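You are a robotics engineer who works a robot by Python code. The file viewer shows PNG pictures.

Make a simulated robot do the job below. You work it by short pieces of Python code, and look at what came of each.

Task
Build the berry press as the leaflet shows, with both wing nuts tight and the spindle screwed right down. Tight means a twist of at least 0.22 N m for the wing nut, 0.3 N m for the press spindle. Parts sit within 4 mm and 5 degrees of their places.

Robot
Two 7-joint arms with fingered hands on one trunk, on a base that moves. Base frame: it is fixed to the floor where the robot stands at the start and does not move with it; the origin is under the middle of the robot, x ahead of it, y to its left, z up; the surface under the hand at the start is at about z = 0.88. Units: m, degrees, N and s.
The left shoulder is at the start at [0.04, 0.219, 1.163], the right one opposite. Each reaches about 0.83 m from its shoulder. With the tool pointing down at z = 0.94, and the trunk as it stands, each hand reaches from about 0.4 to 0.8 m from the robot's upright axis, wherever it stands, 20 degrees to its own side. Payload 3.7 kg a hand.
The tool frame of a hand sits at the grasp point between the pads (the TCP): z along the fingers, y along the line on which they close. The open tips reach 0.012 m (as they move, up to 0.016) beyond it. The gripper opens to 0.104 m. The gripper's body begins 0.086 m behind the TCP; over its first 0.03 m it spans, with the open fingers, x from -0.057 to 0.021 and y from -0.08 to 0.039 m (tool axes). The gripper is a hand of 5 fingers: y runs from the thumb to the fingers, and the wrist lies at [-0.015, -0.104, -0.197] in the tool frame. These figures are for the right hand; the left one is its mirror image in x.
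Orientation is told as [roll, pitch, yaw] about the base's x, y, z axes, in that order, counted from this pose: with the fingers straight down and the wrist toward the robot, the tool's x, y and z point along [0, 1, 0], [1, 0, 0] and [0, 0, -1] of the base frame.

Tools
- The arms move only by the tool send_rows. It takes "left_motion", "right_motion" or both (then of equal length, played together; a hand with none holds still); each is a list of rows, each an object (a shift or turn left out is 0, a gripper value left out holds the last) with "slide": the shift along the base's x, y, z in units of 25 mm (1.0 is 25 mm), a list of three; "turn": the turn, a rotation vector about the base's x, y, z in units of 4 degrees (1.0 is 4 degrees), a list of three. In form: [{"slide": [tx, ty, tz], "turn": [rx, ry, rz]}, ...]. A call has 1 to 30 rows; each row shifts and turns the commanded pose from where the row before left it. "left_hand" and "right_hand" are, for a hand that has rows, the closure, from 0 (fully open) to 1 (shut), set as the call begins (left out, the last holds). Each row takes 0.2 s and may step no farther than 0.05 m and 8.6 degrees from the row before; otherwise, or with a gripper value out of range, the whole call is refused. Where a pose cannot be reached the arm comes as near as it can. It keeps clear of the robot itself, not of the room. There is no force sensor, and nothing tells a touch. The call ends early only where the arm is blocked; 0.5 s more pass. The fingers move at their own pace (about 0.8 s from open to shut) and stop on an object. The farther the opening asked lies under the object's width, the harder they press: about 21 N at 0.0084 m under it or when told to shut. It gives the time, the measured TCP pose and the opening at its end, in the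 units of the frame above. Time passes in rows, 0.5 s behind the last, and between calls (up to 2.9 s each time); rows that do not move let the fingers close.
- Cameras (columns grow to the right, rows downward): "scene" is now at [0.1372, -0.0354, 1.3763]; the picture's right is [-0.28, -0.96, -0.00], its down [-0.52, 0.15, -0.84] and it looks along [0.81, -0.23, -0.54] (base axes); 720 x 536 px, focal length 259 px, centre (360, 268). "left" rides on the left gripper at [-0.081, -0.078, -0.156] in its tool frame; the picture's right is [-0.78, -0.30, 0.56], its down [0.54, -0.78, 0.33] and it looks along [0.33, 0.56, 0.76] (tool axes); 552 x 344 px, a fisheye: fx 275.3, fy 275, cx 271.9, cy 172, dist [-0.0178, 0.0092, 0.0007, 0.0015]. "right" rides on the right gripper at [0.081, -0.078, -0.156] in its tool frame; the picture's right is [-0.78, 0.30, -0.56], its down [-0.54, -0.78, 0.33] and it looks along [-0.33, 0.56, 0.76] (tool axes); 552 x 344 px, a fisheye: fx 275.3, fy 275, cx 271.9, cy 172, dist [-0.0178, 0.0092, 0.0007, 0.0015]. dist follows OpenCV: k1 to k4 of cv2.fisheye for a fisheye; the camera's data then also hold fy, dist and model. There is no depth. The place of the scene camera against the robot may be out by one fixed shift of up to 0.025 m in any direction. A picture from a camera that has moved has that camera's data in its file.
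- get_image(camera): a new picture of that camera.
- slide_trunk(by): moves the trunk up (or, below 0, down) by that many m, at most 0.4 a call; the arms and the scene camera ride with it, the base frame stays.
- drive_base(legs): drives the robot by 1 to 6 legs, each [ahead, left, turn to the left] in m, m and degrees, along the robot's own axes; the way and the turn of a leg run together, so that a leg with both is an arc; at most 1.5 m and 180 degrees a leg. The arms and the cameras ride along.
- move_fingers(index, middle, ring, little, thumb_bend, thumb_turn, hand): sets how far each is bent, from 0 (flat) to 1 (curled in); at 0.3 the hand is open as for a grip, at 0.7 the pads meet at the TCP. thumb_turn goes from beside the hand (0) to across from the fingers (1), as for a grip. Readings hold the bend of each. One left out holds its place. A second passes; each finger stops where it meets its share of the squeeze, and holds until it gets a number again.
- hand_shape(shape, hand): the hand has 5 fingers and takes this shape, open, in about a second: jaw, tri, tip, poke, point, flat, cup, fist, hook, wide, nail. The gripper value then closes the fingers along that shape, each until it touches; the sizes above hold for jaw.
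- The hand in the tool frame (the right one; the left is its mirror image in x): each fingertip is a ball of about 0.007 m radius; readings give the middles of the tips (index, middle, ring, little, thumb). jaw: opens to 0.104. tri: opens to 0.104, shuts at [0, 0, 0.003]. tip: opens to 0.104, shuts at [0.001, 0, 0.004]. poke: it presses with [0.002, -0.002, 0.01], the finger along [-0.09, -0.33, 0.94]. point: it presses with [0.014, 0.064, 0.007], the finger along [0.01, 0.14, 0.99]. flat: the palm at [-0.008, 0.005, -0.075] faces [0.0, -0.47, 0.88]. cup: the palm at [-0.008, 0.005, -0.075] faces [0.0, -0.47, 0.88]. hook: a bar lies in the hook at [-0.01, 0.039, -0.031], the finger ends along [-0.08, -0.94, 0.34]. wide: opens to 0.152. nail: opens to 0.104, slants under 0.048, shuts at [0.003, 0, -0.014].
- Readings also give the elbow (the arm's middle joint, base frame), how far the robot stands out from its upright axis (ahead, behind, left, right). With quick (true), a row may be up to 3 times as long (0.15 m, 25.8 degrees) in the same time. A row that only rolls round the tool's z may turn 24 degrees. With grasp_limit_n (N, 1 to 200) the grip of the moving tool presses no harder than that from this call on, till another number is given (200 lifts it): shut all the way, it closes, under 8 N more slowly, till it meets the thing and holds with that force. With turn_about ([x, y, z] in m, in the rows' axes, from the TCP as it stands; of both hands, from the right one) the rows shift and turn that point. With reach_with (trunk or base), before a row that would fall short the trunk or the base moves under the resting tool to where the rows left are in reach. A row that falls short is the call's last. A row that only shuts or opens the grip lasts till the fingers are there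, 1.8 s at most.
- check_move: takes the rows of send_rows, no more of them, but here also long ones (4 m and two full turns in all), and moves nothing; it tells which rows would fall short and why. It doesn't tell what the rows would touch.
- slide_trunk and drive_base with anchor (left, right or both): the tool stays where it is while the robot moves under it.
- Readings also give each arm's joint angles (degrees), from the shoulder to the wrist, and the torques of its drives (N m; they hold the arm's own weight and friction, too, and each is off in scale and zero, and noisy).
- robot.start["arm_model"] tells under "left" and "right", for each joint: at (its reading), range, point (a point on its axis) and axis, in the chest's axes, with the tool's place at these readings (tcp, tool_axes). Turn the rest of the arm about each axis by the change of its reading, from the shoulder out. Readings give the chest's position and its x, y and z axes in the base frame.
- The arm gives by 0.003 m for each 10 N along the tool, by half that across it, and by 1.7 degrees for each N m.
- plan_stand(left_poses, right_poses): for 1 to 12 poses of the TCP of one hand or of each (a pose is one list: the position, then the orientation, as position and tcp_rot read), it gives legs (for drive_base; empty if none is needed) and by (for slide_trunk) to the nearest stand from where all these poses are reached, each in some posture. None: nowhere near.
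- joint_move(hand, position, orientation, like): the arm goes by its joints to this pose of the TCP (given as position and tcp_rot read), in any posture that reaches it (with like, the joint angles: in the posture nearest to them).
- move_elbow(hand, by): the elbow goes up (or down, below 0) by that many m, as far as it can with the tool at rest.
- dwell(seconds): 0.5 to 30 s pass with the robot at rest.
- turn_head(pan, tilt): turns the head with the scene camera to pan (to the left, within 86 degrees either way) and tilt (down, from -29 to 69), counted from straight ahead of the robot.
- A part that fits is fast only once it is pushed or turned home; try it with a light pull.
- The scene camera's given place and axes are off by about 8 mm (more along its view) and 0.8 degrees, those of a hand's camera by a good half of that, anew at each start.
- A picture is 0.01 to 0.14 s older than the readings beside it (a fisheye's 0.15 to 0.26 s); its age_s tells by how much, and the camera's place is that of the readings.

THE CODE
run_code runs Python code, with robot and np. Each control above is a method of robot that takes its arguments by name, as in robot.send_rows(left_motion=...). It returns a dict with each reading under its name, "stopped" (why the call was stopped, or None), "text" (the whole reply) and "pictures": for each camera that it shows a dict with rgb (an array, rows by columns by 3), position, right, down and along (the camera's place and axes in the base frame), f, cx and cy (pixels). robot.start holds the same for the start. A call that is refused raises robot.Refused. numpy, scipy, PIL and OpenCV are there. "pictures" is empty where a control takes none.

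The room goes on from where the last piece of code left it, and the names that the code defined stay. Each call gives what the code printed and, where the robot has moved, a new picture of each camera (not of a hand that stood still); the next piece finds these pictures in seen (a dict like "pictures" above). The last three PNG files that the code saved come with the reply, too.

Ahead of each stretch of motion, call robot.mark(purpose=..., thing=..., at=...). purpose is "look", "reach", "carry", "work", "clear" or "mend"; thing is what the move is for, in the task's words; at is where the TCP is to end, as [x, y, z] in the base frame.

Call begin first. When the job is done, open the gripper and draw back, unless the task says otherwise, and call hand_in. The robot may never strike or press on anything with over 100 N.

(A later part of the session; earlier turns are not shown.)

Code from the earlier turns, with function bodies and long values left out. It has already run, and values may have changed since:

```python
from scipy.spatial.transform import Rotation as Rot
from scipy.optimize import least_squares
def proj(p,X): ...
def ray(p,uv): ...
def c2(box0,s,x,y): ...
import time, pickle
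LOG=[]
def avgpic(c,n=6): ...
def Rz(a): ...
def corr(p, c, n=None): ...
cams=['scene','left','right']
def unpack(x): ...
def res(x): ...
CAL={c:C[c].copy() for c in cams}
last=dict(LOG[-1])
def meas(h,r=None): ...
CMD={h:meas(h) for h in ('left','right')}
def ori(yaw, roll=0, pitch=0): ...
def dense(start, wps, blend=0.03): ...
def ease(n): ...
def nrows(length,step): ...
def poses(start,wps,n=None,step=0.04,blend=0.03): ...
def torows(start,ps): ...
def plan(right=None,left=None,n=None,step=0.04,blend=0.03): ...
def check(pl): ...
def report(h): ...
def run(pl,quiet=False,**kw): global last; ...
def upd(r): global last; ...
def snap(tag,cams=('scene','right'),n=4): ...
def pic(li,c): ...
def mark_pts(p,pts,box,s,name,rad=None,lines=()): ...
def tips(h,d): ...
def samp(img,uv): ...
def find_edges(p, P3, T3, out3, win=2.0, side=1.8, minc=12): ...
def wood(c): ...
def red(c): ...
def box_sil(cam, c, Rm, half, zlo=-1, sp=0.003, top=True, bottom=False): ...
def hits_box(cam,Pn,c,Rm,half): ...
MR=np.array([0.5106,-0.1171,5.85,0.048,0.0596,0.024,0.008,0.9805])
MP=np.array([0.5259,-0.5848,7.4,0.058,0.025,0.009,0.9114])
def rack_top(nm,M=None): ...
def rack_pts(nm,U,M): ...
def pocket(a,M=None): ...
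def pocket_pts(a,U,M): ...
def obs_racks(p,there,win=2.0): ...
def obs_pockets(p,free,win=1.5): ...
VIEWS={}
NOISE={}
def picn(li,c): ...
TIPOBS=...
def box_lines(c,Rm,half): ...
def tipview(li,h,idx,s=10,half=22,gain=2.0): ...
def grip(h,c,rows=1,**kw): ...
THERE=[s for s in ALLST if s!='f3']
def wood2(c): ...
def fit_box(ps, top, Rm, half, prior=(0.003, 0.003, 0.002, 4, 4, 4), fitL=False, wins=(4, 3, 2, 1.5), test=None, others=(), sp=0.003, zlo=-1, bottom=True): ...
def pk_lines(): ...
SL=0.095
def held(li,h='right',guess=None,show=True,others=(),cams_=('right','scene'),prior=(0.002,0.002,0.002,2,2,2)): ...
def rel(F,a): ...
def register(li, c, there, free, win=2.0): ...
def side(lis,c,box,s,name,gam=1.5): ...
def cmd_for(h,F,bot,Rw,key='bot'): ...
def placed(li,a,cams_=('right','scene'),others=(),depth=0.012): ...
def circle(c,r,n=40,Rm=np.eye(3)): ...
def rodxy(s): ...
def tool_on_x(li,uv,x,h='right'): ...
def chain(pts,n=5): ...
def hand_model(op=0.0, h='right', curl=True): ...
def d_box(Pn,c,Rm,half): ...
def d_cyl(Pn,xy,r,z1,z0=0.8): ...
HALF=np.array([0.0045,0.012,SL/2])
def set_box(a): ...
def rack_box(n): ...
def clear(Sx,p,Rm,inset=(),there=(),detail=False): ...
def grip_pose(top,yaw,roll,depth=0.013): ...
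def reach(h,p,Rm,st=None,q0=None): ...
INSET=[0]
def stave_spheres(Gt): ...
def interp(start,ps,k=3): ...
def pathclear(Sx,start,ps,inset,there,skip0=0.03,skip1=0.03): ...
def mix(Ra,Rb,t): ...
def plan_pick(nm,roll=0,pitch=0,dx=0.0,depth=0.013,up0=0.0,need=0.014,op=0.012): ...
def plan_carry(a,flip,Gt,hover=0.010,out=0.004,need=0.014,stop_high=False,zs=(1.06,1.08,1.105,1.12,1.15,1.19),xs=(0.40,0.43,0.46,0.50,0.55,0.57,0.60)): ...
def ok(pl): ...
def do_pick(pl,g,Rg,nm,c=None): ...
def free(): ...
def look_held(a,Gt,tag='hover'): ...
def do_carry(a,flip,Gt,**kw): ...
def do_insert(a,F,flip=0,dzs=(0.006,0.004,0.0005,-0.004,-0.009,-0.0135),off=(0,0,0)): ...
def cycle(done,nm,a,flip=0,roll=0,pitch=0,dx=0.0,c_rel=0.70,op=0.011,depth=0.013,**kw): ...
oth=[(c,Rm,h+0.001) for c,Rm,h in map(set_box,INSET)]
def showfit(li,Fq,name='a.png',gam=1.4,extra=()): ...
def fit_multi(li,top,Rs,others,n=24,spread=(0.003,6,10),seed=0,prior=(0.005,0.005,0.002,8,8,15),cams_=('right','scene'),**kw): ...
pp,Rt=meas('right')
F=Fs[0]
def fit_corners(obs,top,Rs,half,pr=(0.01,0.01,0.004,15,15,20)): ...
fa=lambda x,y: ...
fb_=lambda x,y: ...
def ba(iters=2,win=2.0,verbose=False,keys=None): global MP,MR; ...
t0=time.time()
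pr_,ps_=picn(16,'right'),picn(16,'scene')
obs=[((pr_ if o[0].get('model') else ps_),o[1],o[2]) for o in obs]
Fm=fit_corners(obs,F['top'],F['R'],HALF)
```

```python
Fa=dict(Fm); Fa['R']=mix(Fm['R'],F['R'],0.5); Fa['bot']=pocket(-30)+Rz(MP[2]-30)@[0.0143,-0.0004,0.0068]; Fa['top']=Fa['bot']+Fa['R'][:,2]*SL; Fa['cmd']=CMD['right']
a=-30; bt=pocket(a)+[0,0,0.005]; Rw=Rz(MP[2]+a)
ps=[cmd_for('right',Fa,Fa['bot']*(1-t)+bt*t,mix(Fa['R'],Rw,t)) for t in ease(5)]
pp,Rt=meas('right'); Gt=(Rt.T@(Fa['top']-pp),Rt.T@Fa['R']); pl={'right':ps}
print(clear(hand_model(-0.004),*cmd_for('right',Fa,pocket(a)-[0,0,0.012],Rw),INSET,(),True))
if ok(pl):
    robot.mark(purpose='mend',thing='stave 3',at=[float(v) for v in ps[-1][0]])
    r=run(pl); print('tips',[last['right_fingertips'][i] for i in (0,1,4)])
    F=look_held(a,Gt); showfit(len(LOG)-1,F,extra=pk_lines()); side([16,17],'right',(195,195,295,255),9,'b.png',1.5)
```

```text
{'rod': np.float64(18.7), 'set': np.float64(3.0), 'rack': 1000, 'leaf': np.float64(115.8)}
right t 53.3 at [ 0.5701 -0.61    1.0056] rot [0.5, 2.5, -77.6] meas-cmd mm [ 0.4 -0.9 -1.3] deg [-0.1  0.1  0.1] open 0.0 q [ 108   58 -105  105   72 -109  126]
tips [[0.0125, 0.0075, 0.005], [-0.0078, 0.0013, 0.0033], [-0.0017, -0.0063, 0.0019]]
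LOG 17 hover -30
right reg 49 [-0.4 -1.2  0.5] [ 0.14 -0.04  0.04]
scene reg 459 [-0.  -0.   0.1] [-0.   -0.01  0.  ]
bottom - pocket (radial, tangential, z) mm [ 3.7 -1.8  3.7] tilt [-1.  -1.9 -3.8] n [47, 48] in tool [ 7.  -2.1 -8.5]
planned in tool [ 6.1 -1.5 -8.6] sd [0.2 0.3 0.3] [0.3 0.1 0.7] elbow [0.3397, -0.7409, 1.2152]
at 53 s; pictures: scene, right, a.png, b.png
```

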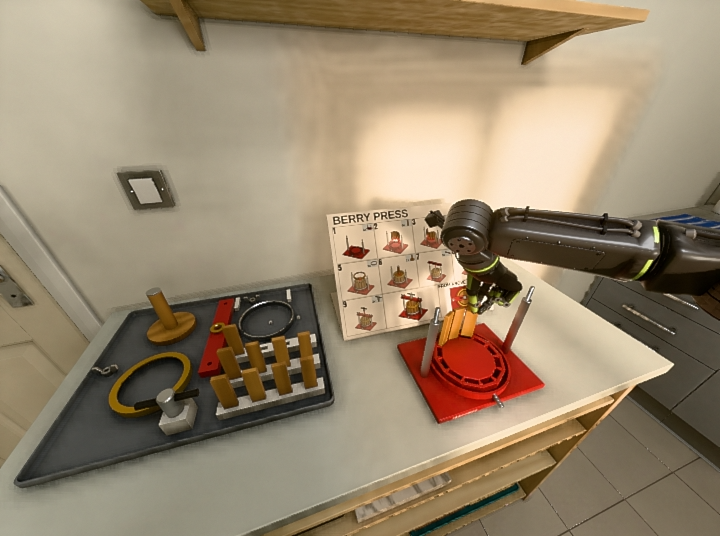

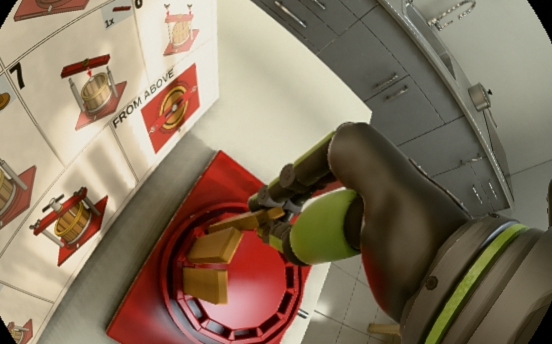

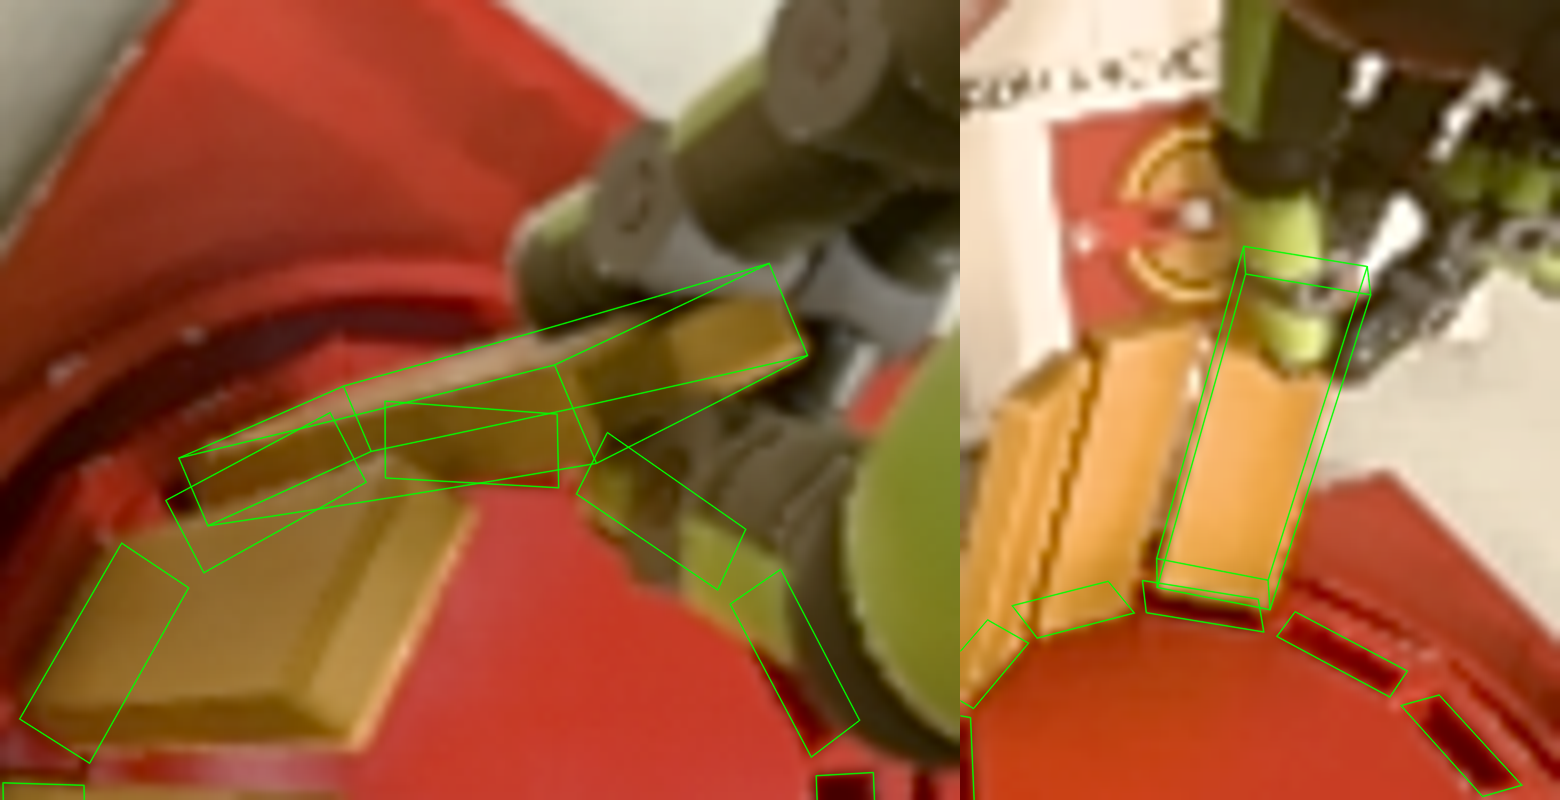

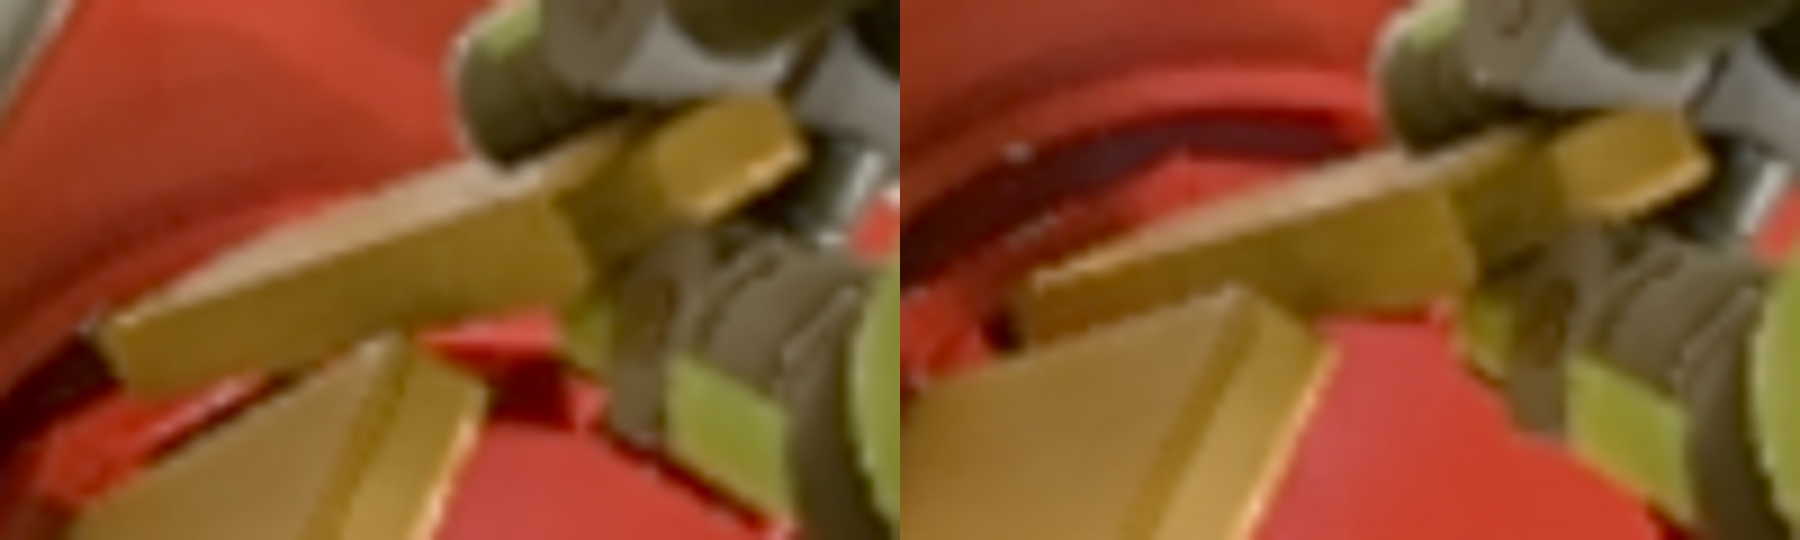

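```python
a=-30; Rw=Rz(MP[2]+a+1.0); Rp=Rz(MP[2]+a)
w=[cmd_for('right',F,pocket(a)+Rp@[dr,0,dz],Rw) for dr,dz in ((-0.0012,0.003),(-0.0015,0.0005),(-0.0012,-0.003),(-0.0006,-0.007),(0,-0.0105))]
pl={'right':w}
if ok(pl):
    robot.mark(purpose='carry',thing='stave 3',at=[float(v) for v in w[-1][0]])
    r=run(pl); print('tips',[last['right_fingertips'][i] for i in (0,1,4)],'tq',last['right_joint torques'])
    snap('in -30'); li=len(LOG)-1
    for c in ('right','scene'): register(li,c,THERE,[b for b in free() if b!=a])
    Fx=placed(li,a,others=oth); showfit(li,Fx,extra=pk_lines()); side([17,18],'right',(195,195,295,255),9,'b.png',1.5)
```

```text
right t 55.4 at [ 0.5696 -0.611   0.9928] rot [-0.3, 4.4, -73.1] meas-cmd mm [ 0.4 -1.8 -0.1] deg [-0.1 -0.  -0.2] open 0.0 q [ 107   60 -105  106   71 -106  122]
tips [[0.012, 0.005, 0.0048], [-0.0132, 0.0007, 0.0021], [-0.0053, -0.0051, 0.001]] tq [11.87, -2.03, 6.42, 0.15, -0.32, -0.51, -0.08]
LOG 18 in -30
right reg 47 [-0.3  0.5 -0.1] [-0.06 -0.02  0.04]
scene reg 462 [ 0. -0. -0.] [-0.   -0.01 -0.  ]
pocket -30 top z 0.9958 bottom - pocket (radial, tangential, z) mm [  1.5   0.4 -14.7] tilt [ 1.7 -2.1  1.4] n [15, 43] in tool
at 55 s; pictures: scene, right, a.png, b.png
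```

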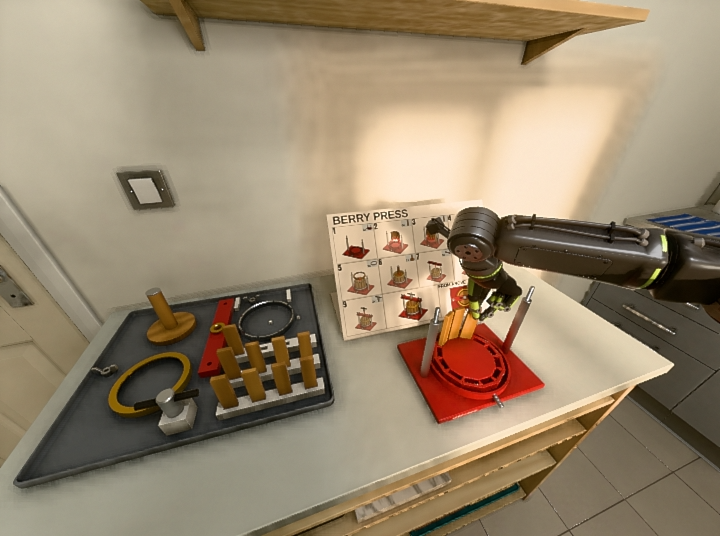

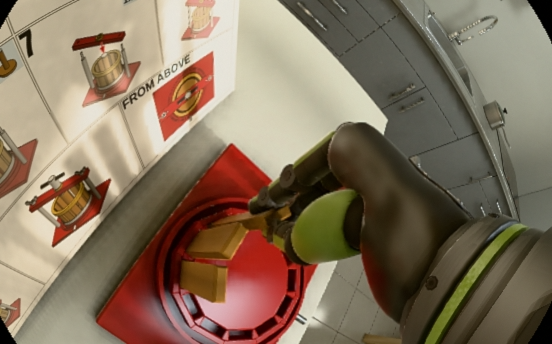

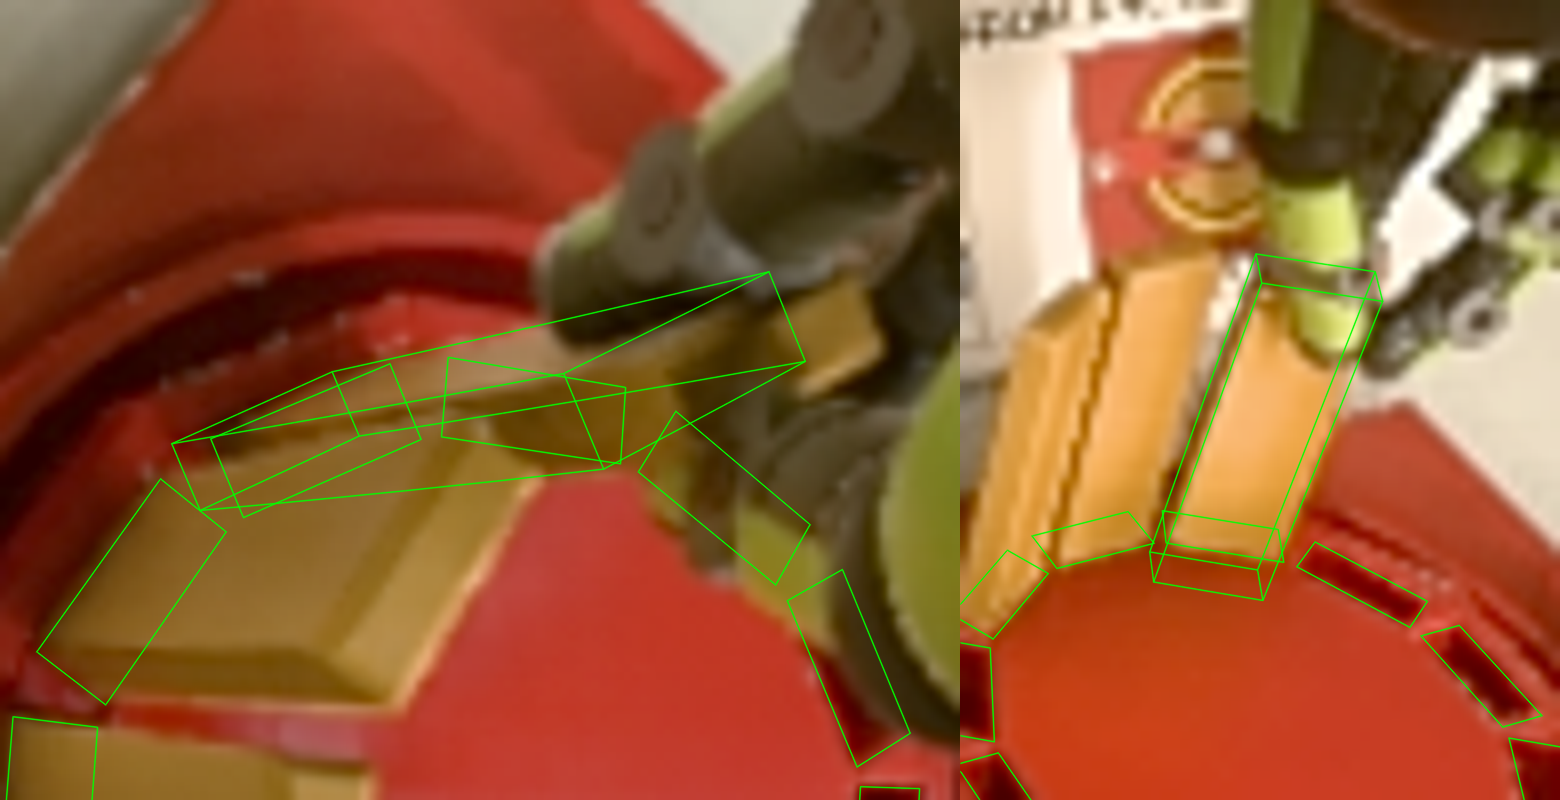

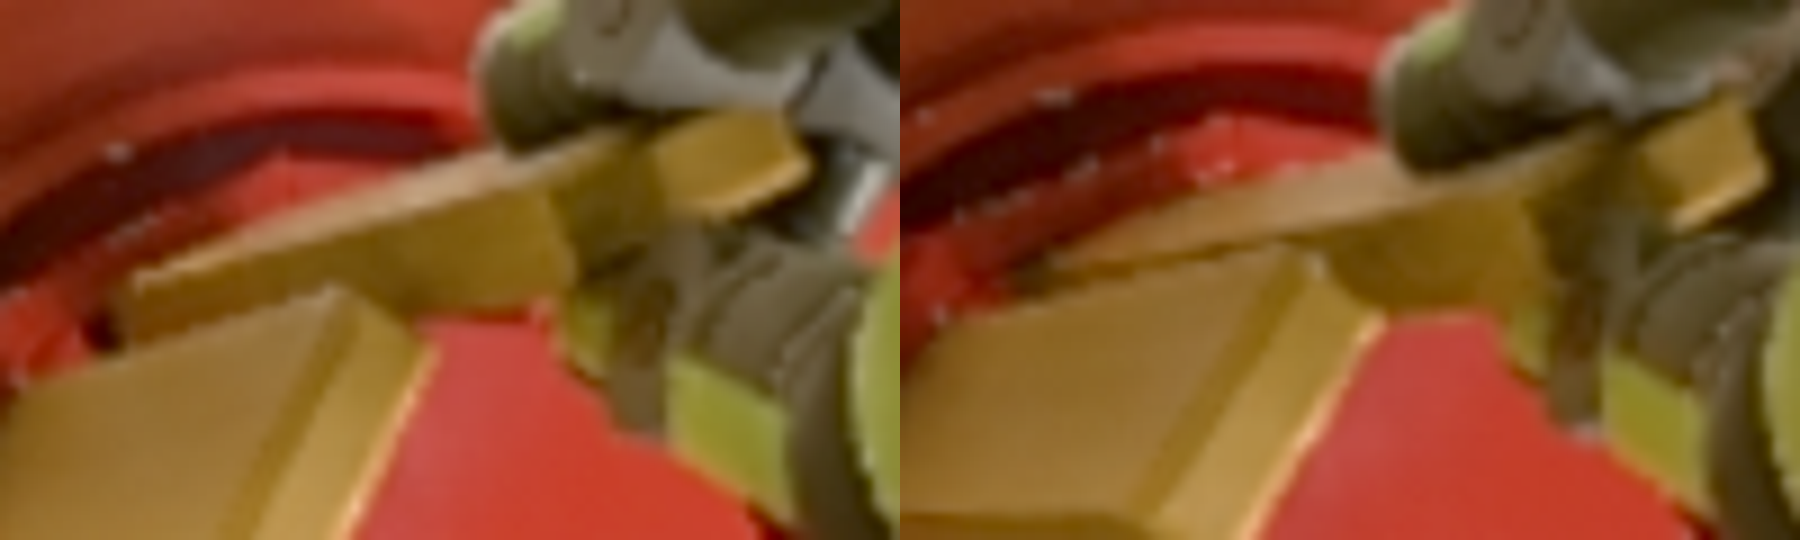

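```python
li=18; pp,Rt=meas('right')
Fs=fit_multi(li,pocket(-30)+Rz(MP[2]-30)@[-0.002,-0.004,0.091],Rz(MP[2]-30),oth,n=16,spread=(0.002,3,4),prior=(0.004,0.004,0.004,5,5,6),zlo=-0.8,bottom=False)
for f in Fs[:4]: rel(f,-30); print('   ',Rt.T@(f['top']-pp),f['med'])
showfit(li,Fs[0],extra=pk_lines())
side([18],'right',(200,195,300,255),16,'b.png',1.7); side([17,18],'scene',(440,295,490,350),16,'c.png',0.8)
```

```text
bottom - pocket (radial, tangential, z) mm [-4.9  2.2 -2.5] tilt [ 2.7  1.7 -3.6] n [23, 27] in tool 
    [ 0.0041 -0.0032 -0.015 ] 0.25391442352533217
bottom - pocket (radial, tangential, z) mm [-5.   2.2 -2.6] tilt [ 2.7  1.7 -3.5] n [23, 27] in tool 
    [ 0.004  -0.0031 -0.0149] 0.25601845340894697
bottom - pocket (radial, tangential, z) mm [-4.9  2.2 -2.6] tilt [ 2.8  1.7 -3.6] n [23, 26] in tool 
    [ 0.004  -0.0031 -0.0149] 0.2310797401451287
bottom - pocket (radial, tangential, z) mm [-4.8  2.1 -2.4] tilt [ 2.6  1.6 -3.7] n [23, 26] in tool 
    [ 0.0041 -0.0032 -0.0151] 0.23237686931642473
at 55 s; pictures: a.png, b.png, c.png
```

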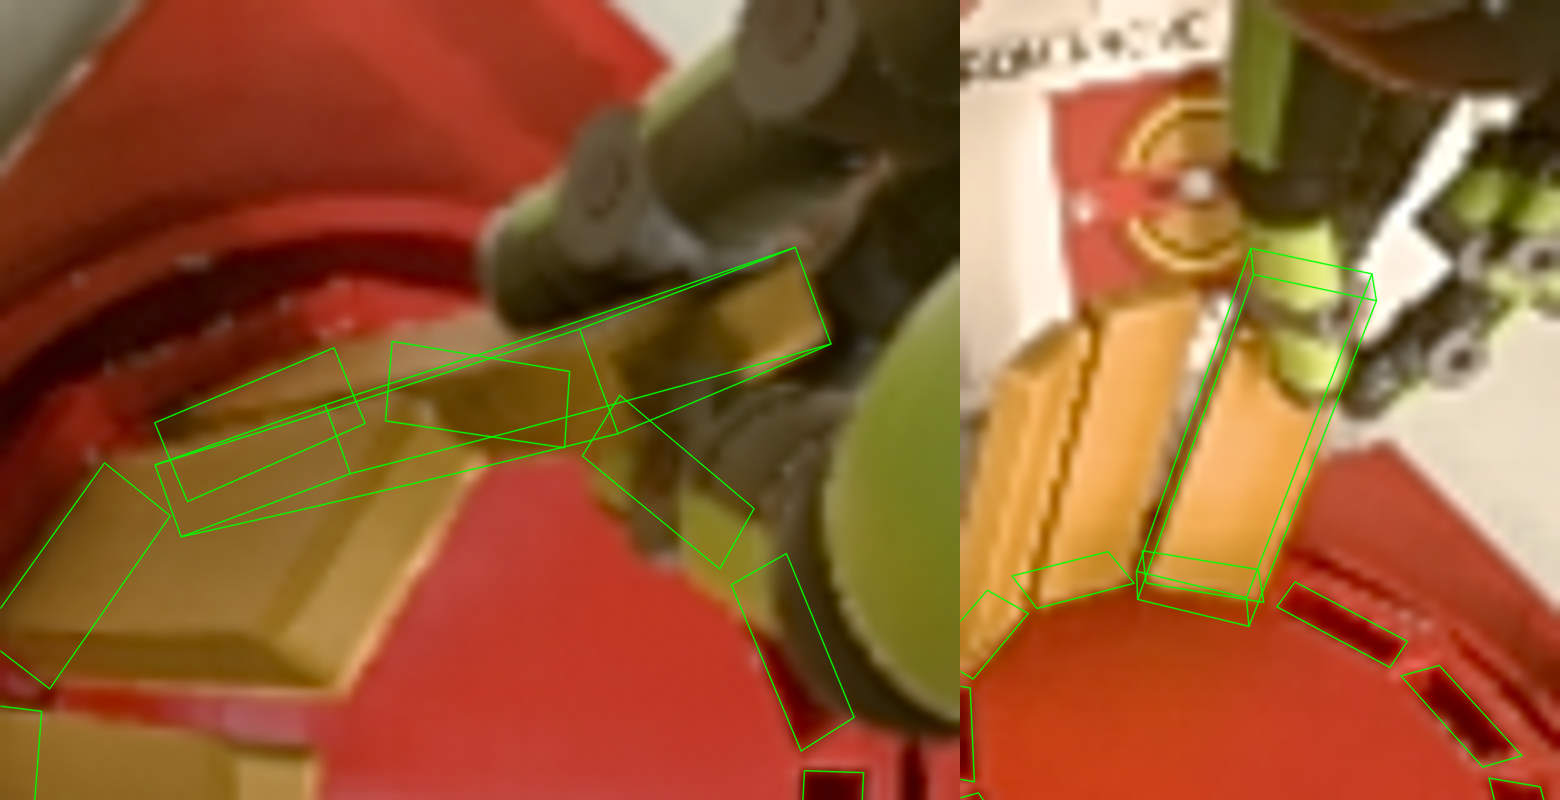

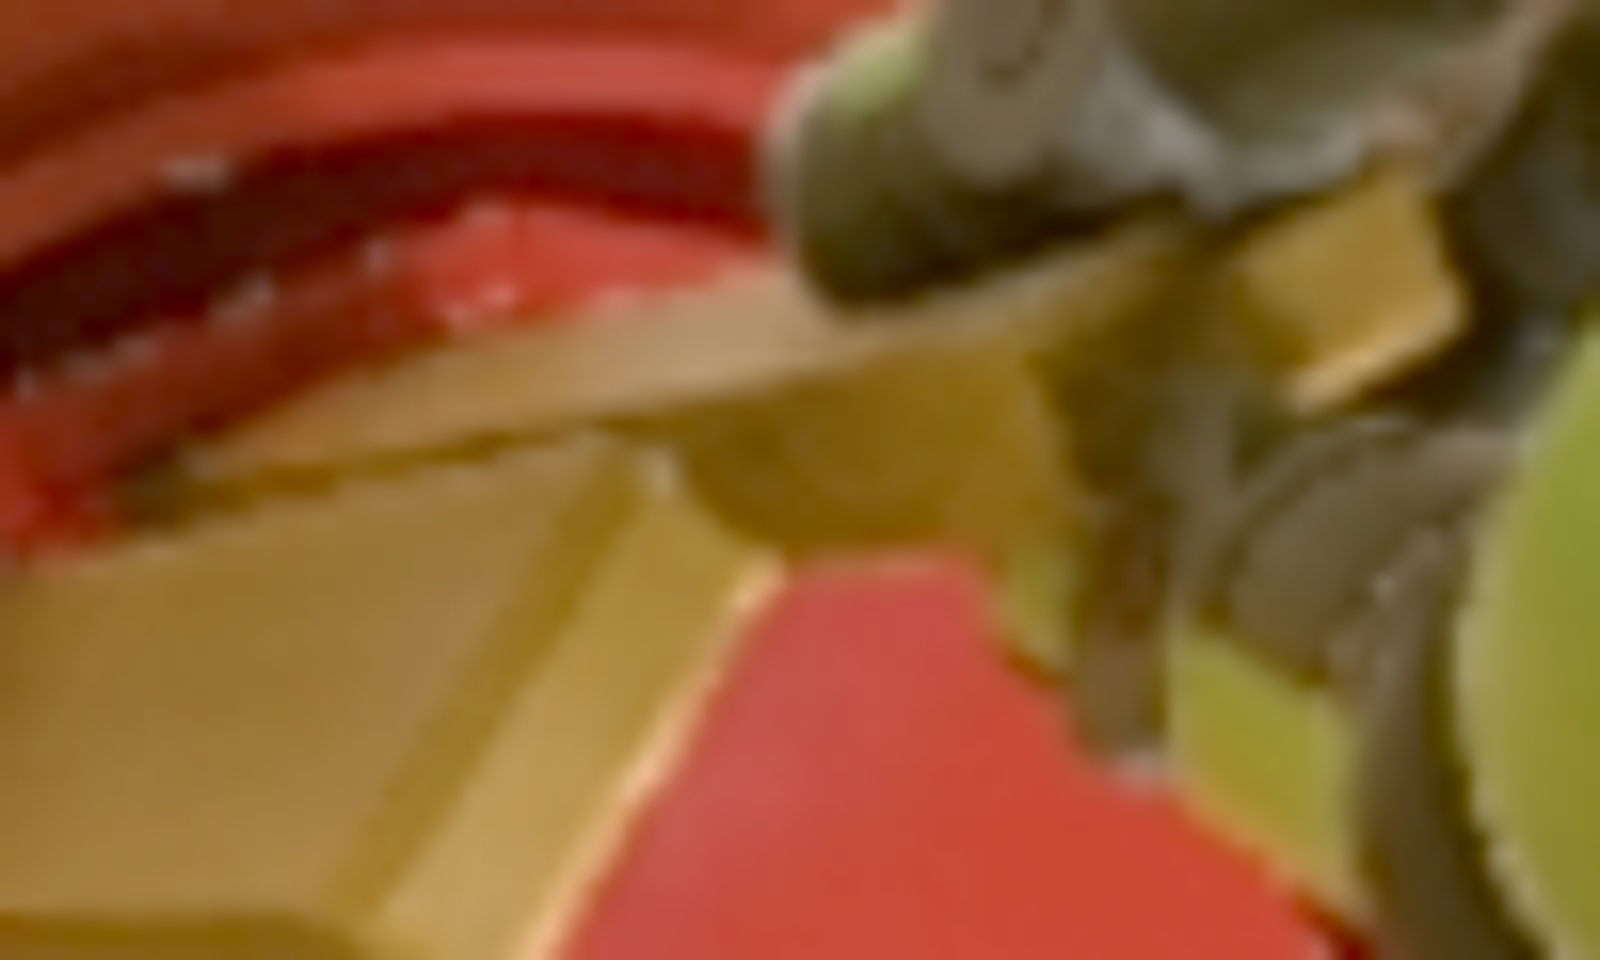

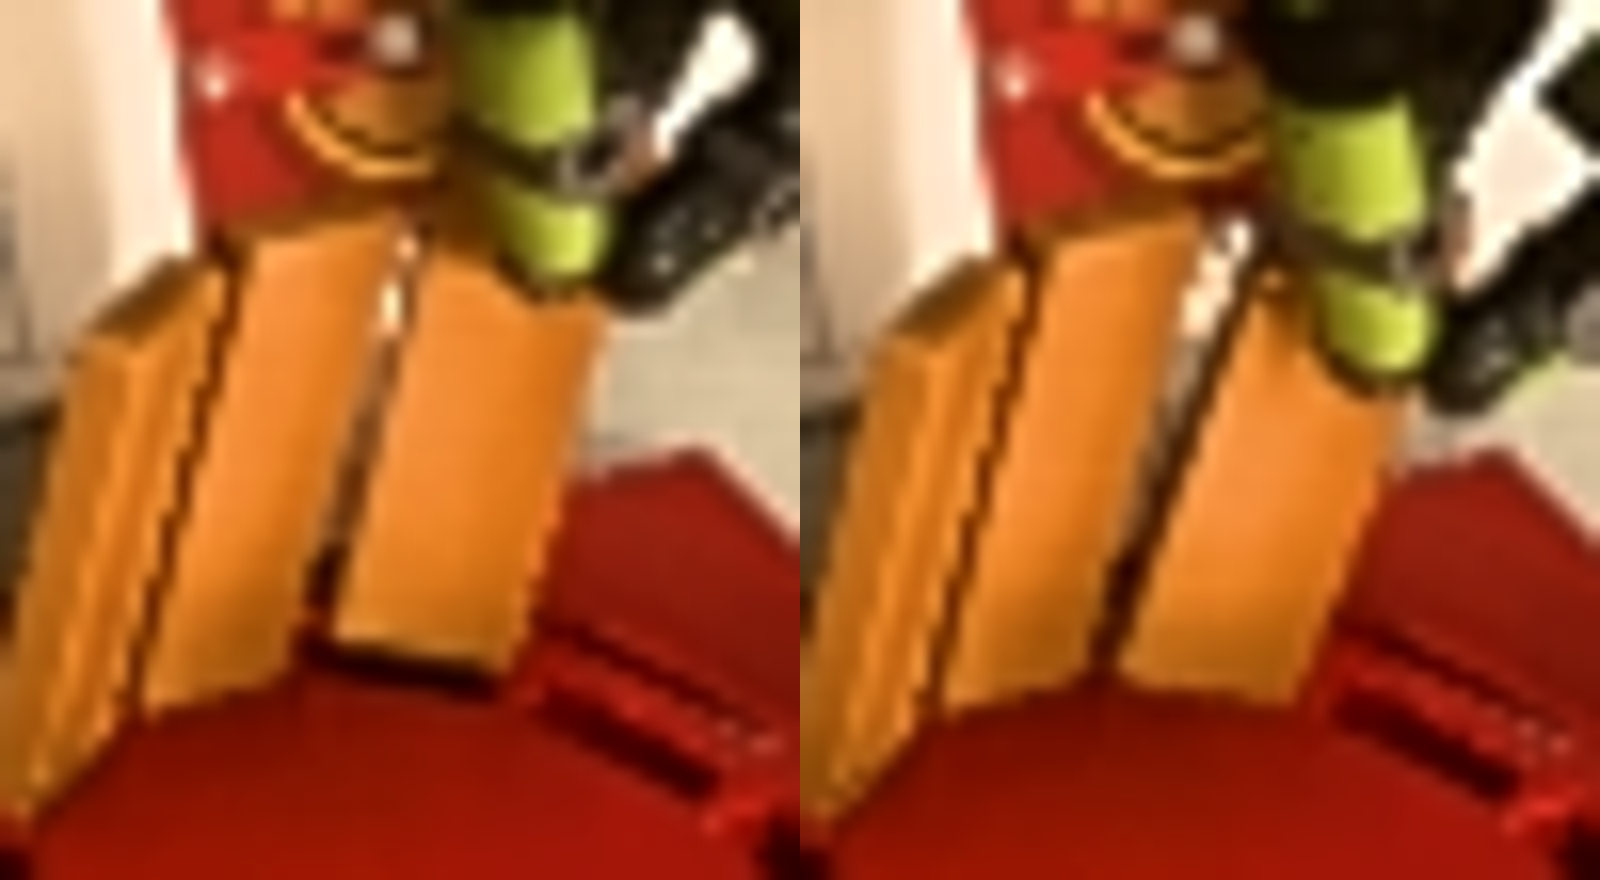

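```python
def fit_pl(pts,lines,top,Rs,half,pr=(0.01,0.01,0.01,15,15,20)):
    pr=np.r_[pr[:3],np.radians(pr[3:])]
    def pose(x):
        R2=Rs@Rot.from_rotvec(x[3:]).as_matrix(); return top+x[:3]-R2[:,2]*half[2],R2
    def rs(x):
        c,R2=pose(x); out=[(proj(p,c+R2@(np.array(u)*half))[0]-uv)/0.5 for p,u,uv in pts]
        for p,u,uv in lines:
            A=c+R2@(np.array([u[0],u[1],-1])*half); B=c+R2@(np.array([u[0],u[1],1])*half); n=np.cross(A-p['position'],B-p['position']); n/=np.linalg.norm(n)
            out.append([n@ray(p,uv)*p['f']/0.3])
        return np.concatenate(out+[x/pr])
    s=least_squares(rs,np.zeros(6),x_scale=pr); c,R2=pose(s.x); print('res',np.round(s.fun[:-6],1))
    return dict(top=c+R2[:,2]*half[2],bot=c-R2[:,2]*half[2],c=c,R=R2,half=half,n=[0],sd=np.sqrt(np.diag(np.linalg.inv(s.jac.T@s.jac))))
pr_,ps_=picn(18,'right'),picn(18,'scene'); fa=lambda x,y:c2((200,195),16,x,y); fb_=lambda x,y:c2((440,295),16,x-800,y)
pts=[(pr_,(1,1,1),fa(1020,340)),(pr_,(-1,1,1),fa(1100,510)),(pr_,(1,-1,1),fa(1405,135)),(pr_,(-1,-1,1),fa(1480,315))]
lns=[(ps_,(-1,1),fb_(1120,665)),(ps_,(-1,1),fb_(1262,290)),(ps_,(-1,-1),fb_(1297,700)),(ps_,(-1,-1),fb_(1410,400)),(pr_,(1,1),fa(250,478)),(pr_,(1,1),fa(700,400)),(pr_,(1,-1),fa(760,262)),(pr_,(1,-1),fa(480,342)),(pr_,(-1,1),fa(880,552))]
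Fm=fit_pl(pts,lns,pocket(-30)+[0,0,0.09],Rz(MP[2]-30),np.array([0.004,0.0116,SL/2])); rel(Fm,-30); print(Fm['sd'],Rt.T@(Fm['top']-pp))
showfit(18,Fm,extra=pk_lines())
```

```text
res [-0.5  0.5 -0.9  1.7  0.9 -0.7  0.1 -2.2 -0.3 -0.5  1.3 -0.7  0.5 -0.1 -2.8  1.2  0.8]
bottom - pocket (radial, tangential, z) mm [ 1.3  0.3 -2.1] tilt [ 2.2 -2.4  2.5] n [0] in tool 
[0.0003 0.0004 0.0008 0.0084 0.0035 0.0086] [ 0.003  -0.0026 -0.0154]
at 55 s; pictures: a.png
```

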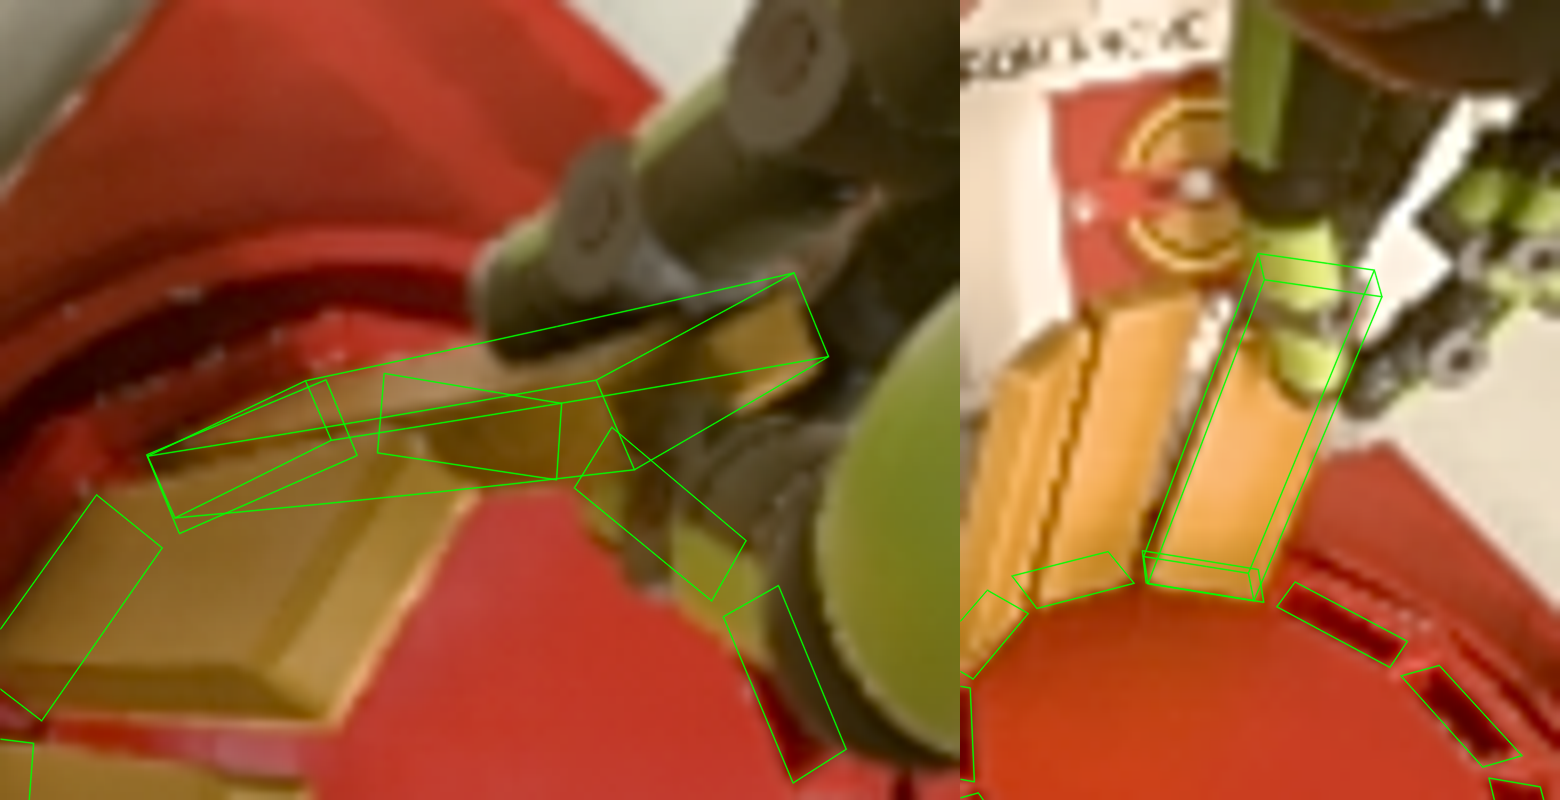

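```python
Fm['cmd']=CMD['right']; a=-30; Rp=Rz(MP[2]+a)
w=[cmd_for('right',Fm,pocket(a)+Rp@[dr,0,dz],Rz(MP[2]+a+dy)) for dr,dz,dy in ((-0.0005,-0.001,-1),(-0.0012,-0.002,-2),(-0.0008,-0.005,-1),(-0.0003,-0.009,0),(0,-0.0125,0))]
pl={'right':w}
if ok(pl):
    robot.mark(purpose='mend',thing='stave 3',at=[float(v) for v in w[-1][0]])
    r=run(pl); print('tips',[last['right_fingertips'][i] for i in (0,1,4)],'tq',last['right_joint torques'])
    snap('in -30'); li=len(LOG)-1
    for c in ('right','scene'): register(li,c,THERE,[b for b in free() if b!=a])
    showfit(li,dict(c=set_box(a)[0],R=Rp,half=HALF),extra=pk_lines()); side([18,19],'right',(200,195,300,255),9,'b.png',1.5)
```

```text
right t 56.7 at [ 0.5715 -0.6089  0.985 ] rot [-3.5, 4.1, -75.5] meas-cmd mm [-0.7 -1.8  2.2] deg [-0.2 -0.2  0.1] open 0.0 q [ 110   56 -111  102   74 -105  123]
tips [[0.012, 0.005, 0.0048], [-0.0132, 0.0007, 0.0021], [-0.0053, -0.0051, 0.001]] tq [10.44, -2.22, 5.47, -0.02, 0.21, -0.24, -0.2]
LOG 19 in -30
right reg 65 [ 1.2  1.1 -0.9] [-0.14  0.13 -0.03]
scene reg 459 [-0.   0.   0.1] [ 0.   -0.01 -0.  ]
at 57 s; pictures: scene, right, a.png, b.png
```

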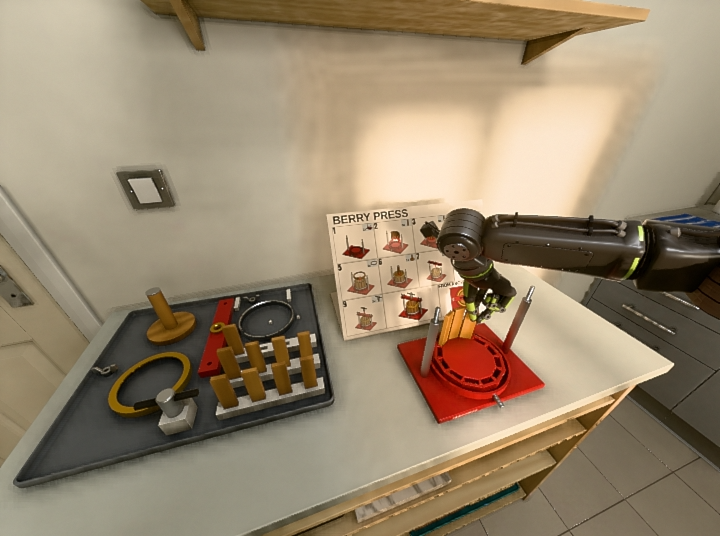

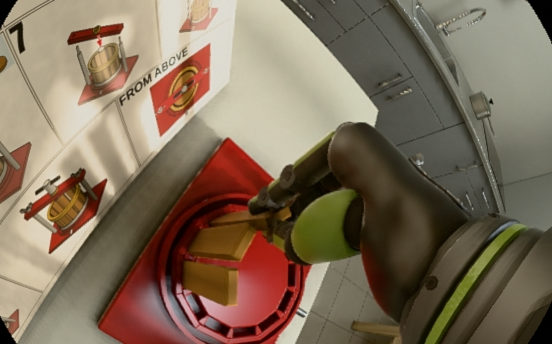

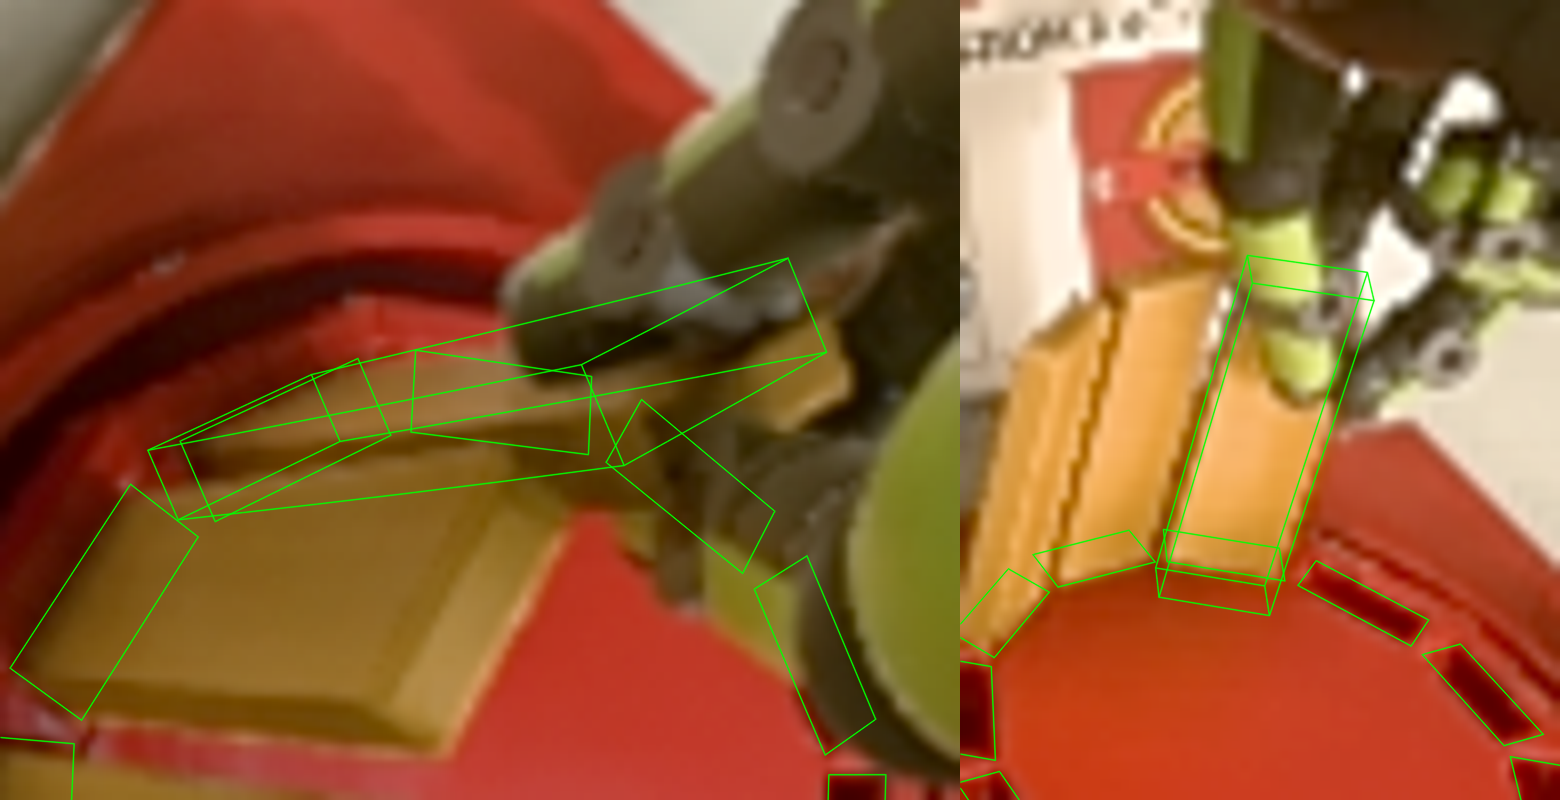

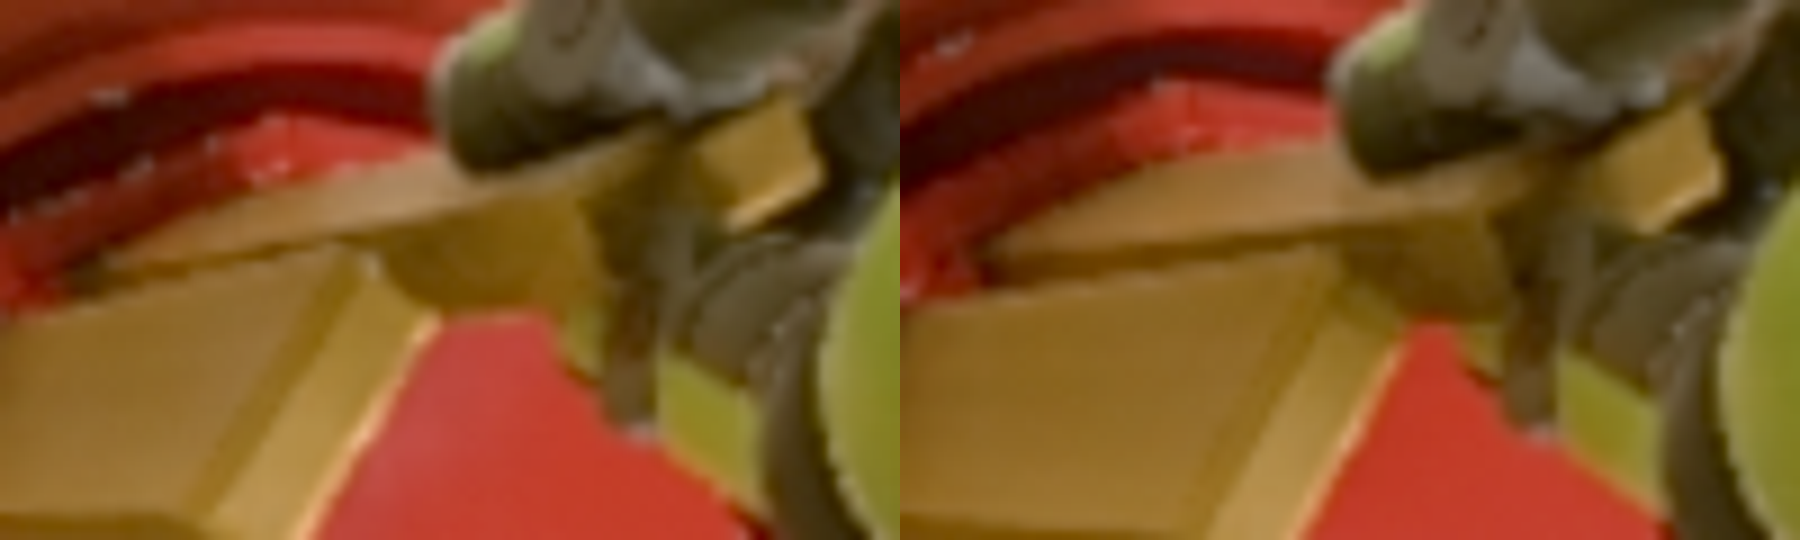

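```python
PINCH=np.array([0.0,-0.002,0.003])
INSET.append(-30)
p0,Rc=CMD['right']; sh=Rc@[-0.003,0,0]
robot.mark(purpose='clear',thing='stave 3',at=[float(v) for v in p0+sh+[0,0,0.045]])
r=run({'right':[(p0+sh*0.6+[0,0,0.001],Rc),(p0+sh+[0,0,0.003],Rc),(p0+sh+[0,0,0.015],Rc),(p0+sh+[0,0,0.034],Rc),(p0+sh+[0,0,0.047],Rc)]},right_hand=0.73,grasp_limit_n=8)
snap('released -30'); li=len(LOG)-1
for c in ('right','scene'): register(li,c,THERE,free())
def all_placed(li,cams_=('right','scene')):
    return {a:placed(li,a,cams_,others=[set_box(b) for b in INSET if b!=a]) for a in INSET}
Fs=all_placed(li)
mark_pts(picn(li,'right'),[],(140,170,310,330),6,'a.png',lines=pk_lines()+sum([box_lines(*set_box(a)) for a in INSET],[]));
pl,g,Rg=plan_pick('m3',25,op=0.010); print(ok(pl))
```

```text
right t 58.8 at [ 0.5705 -0.609   1.0304] rot [-3.7, 4.2, -75.5] meas-cmd mm [ 1.2 -1.1  0.4] deg [-0.1  0.   0.1] open 0.0278 q [ 117   55 -113  101   79 -108  120]
LOG 20 released -30
right reg 40 [ 0.3 -0.2  0.2] [ 0.03  0.04 -0.01]
scene reg 459 [-0.  -0.  -0.1] [0.   0.   0.01]
pocket 0 top z 0.9951 bottom - pocket (radial, tangential, z) mm [  0.4  -1.6 -15.5] tilt [-0.5 -0.9  1. ] n [46, 2] in tool 
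pocket 30 top z 0.998 bottom - pocket (radial, tangential, z) mm [  0.8   0.3 -12.7] tilt [ 0.4  0.  -0.7] n [55, 33] in tool 
pocket -30 top z 1.0015 bottom - pocket (radial, tangential, z) mm [ 0.5 -0.6 -9.1] tilt [-1.7  0.2  1.5] n [45, 35] in tool 
pick m3 clear mm [17.7 30. ] via (1.05, 0.57) rows 15
True
at 59 s; pictures: scene, right, a.png
```

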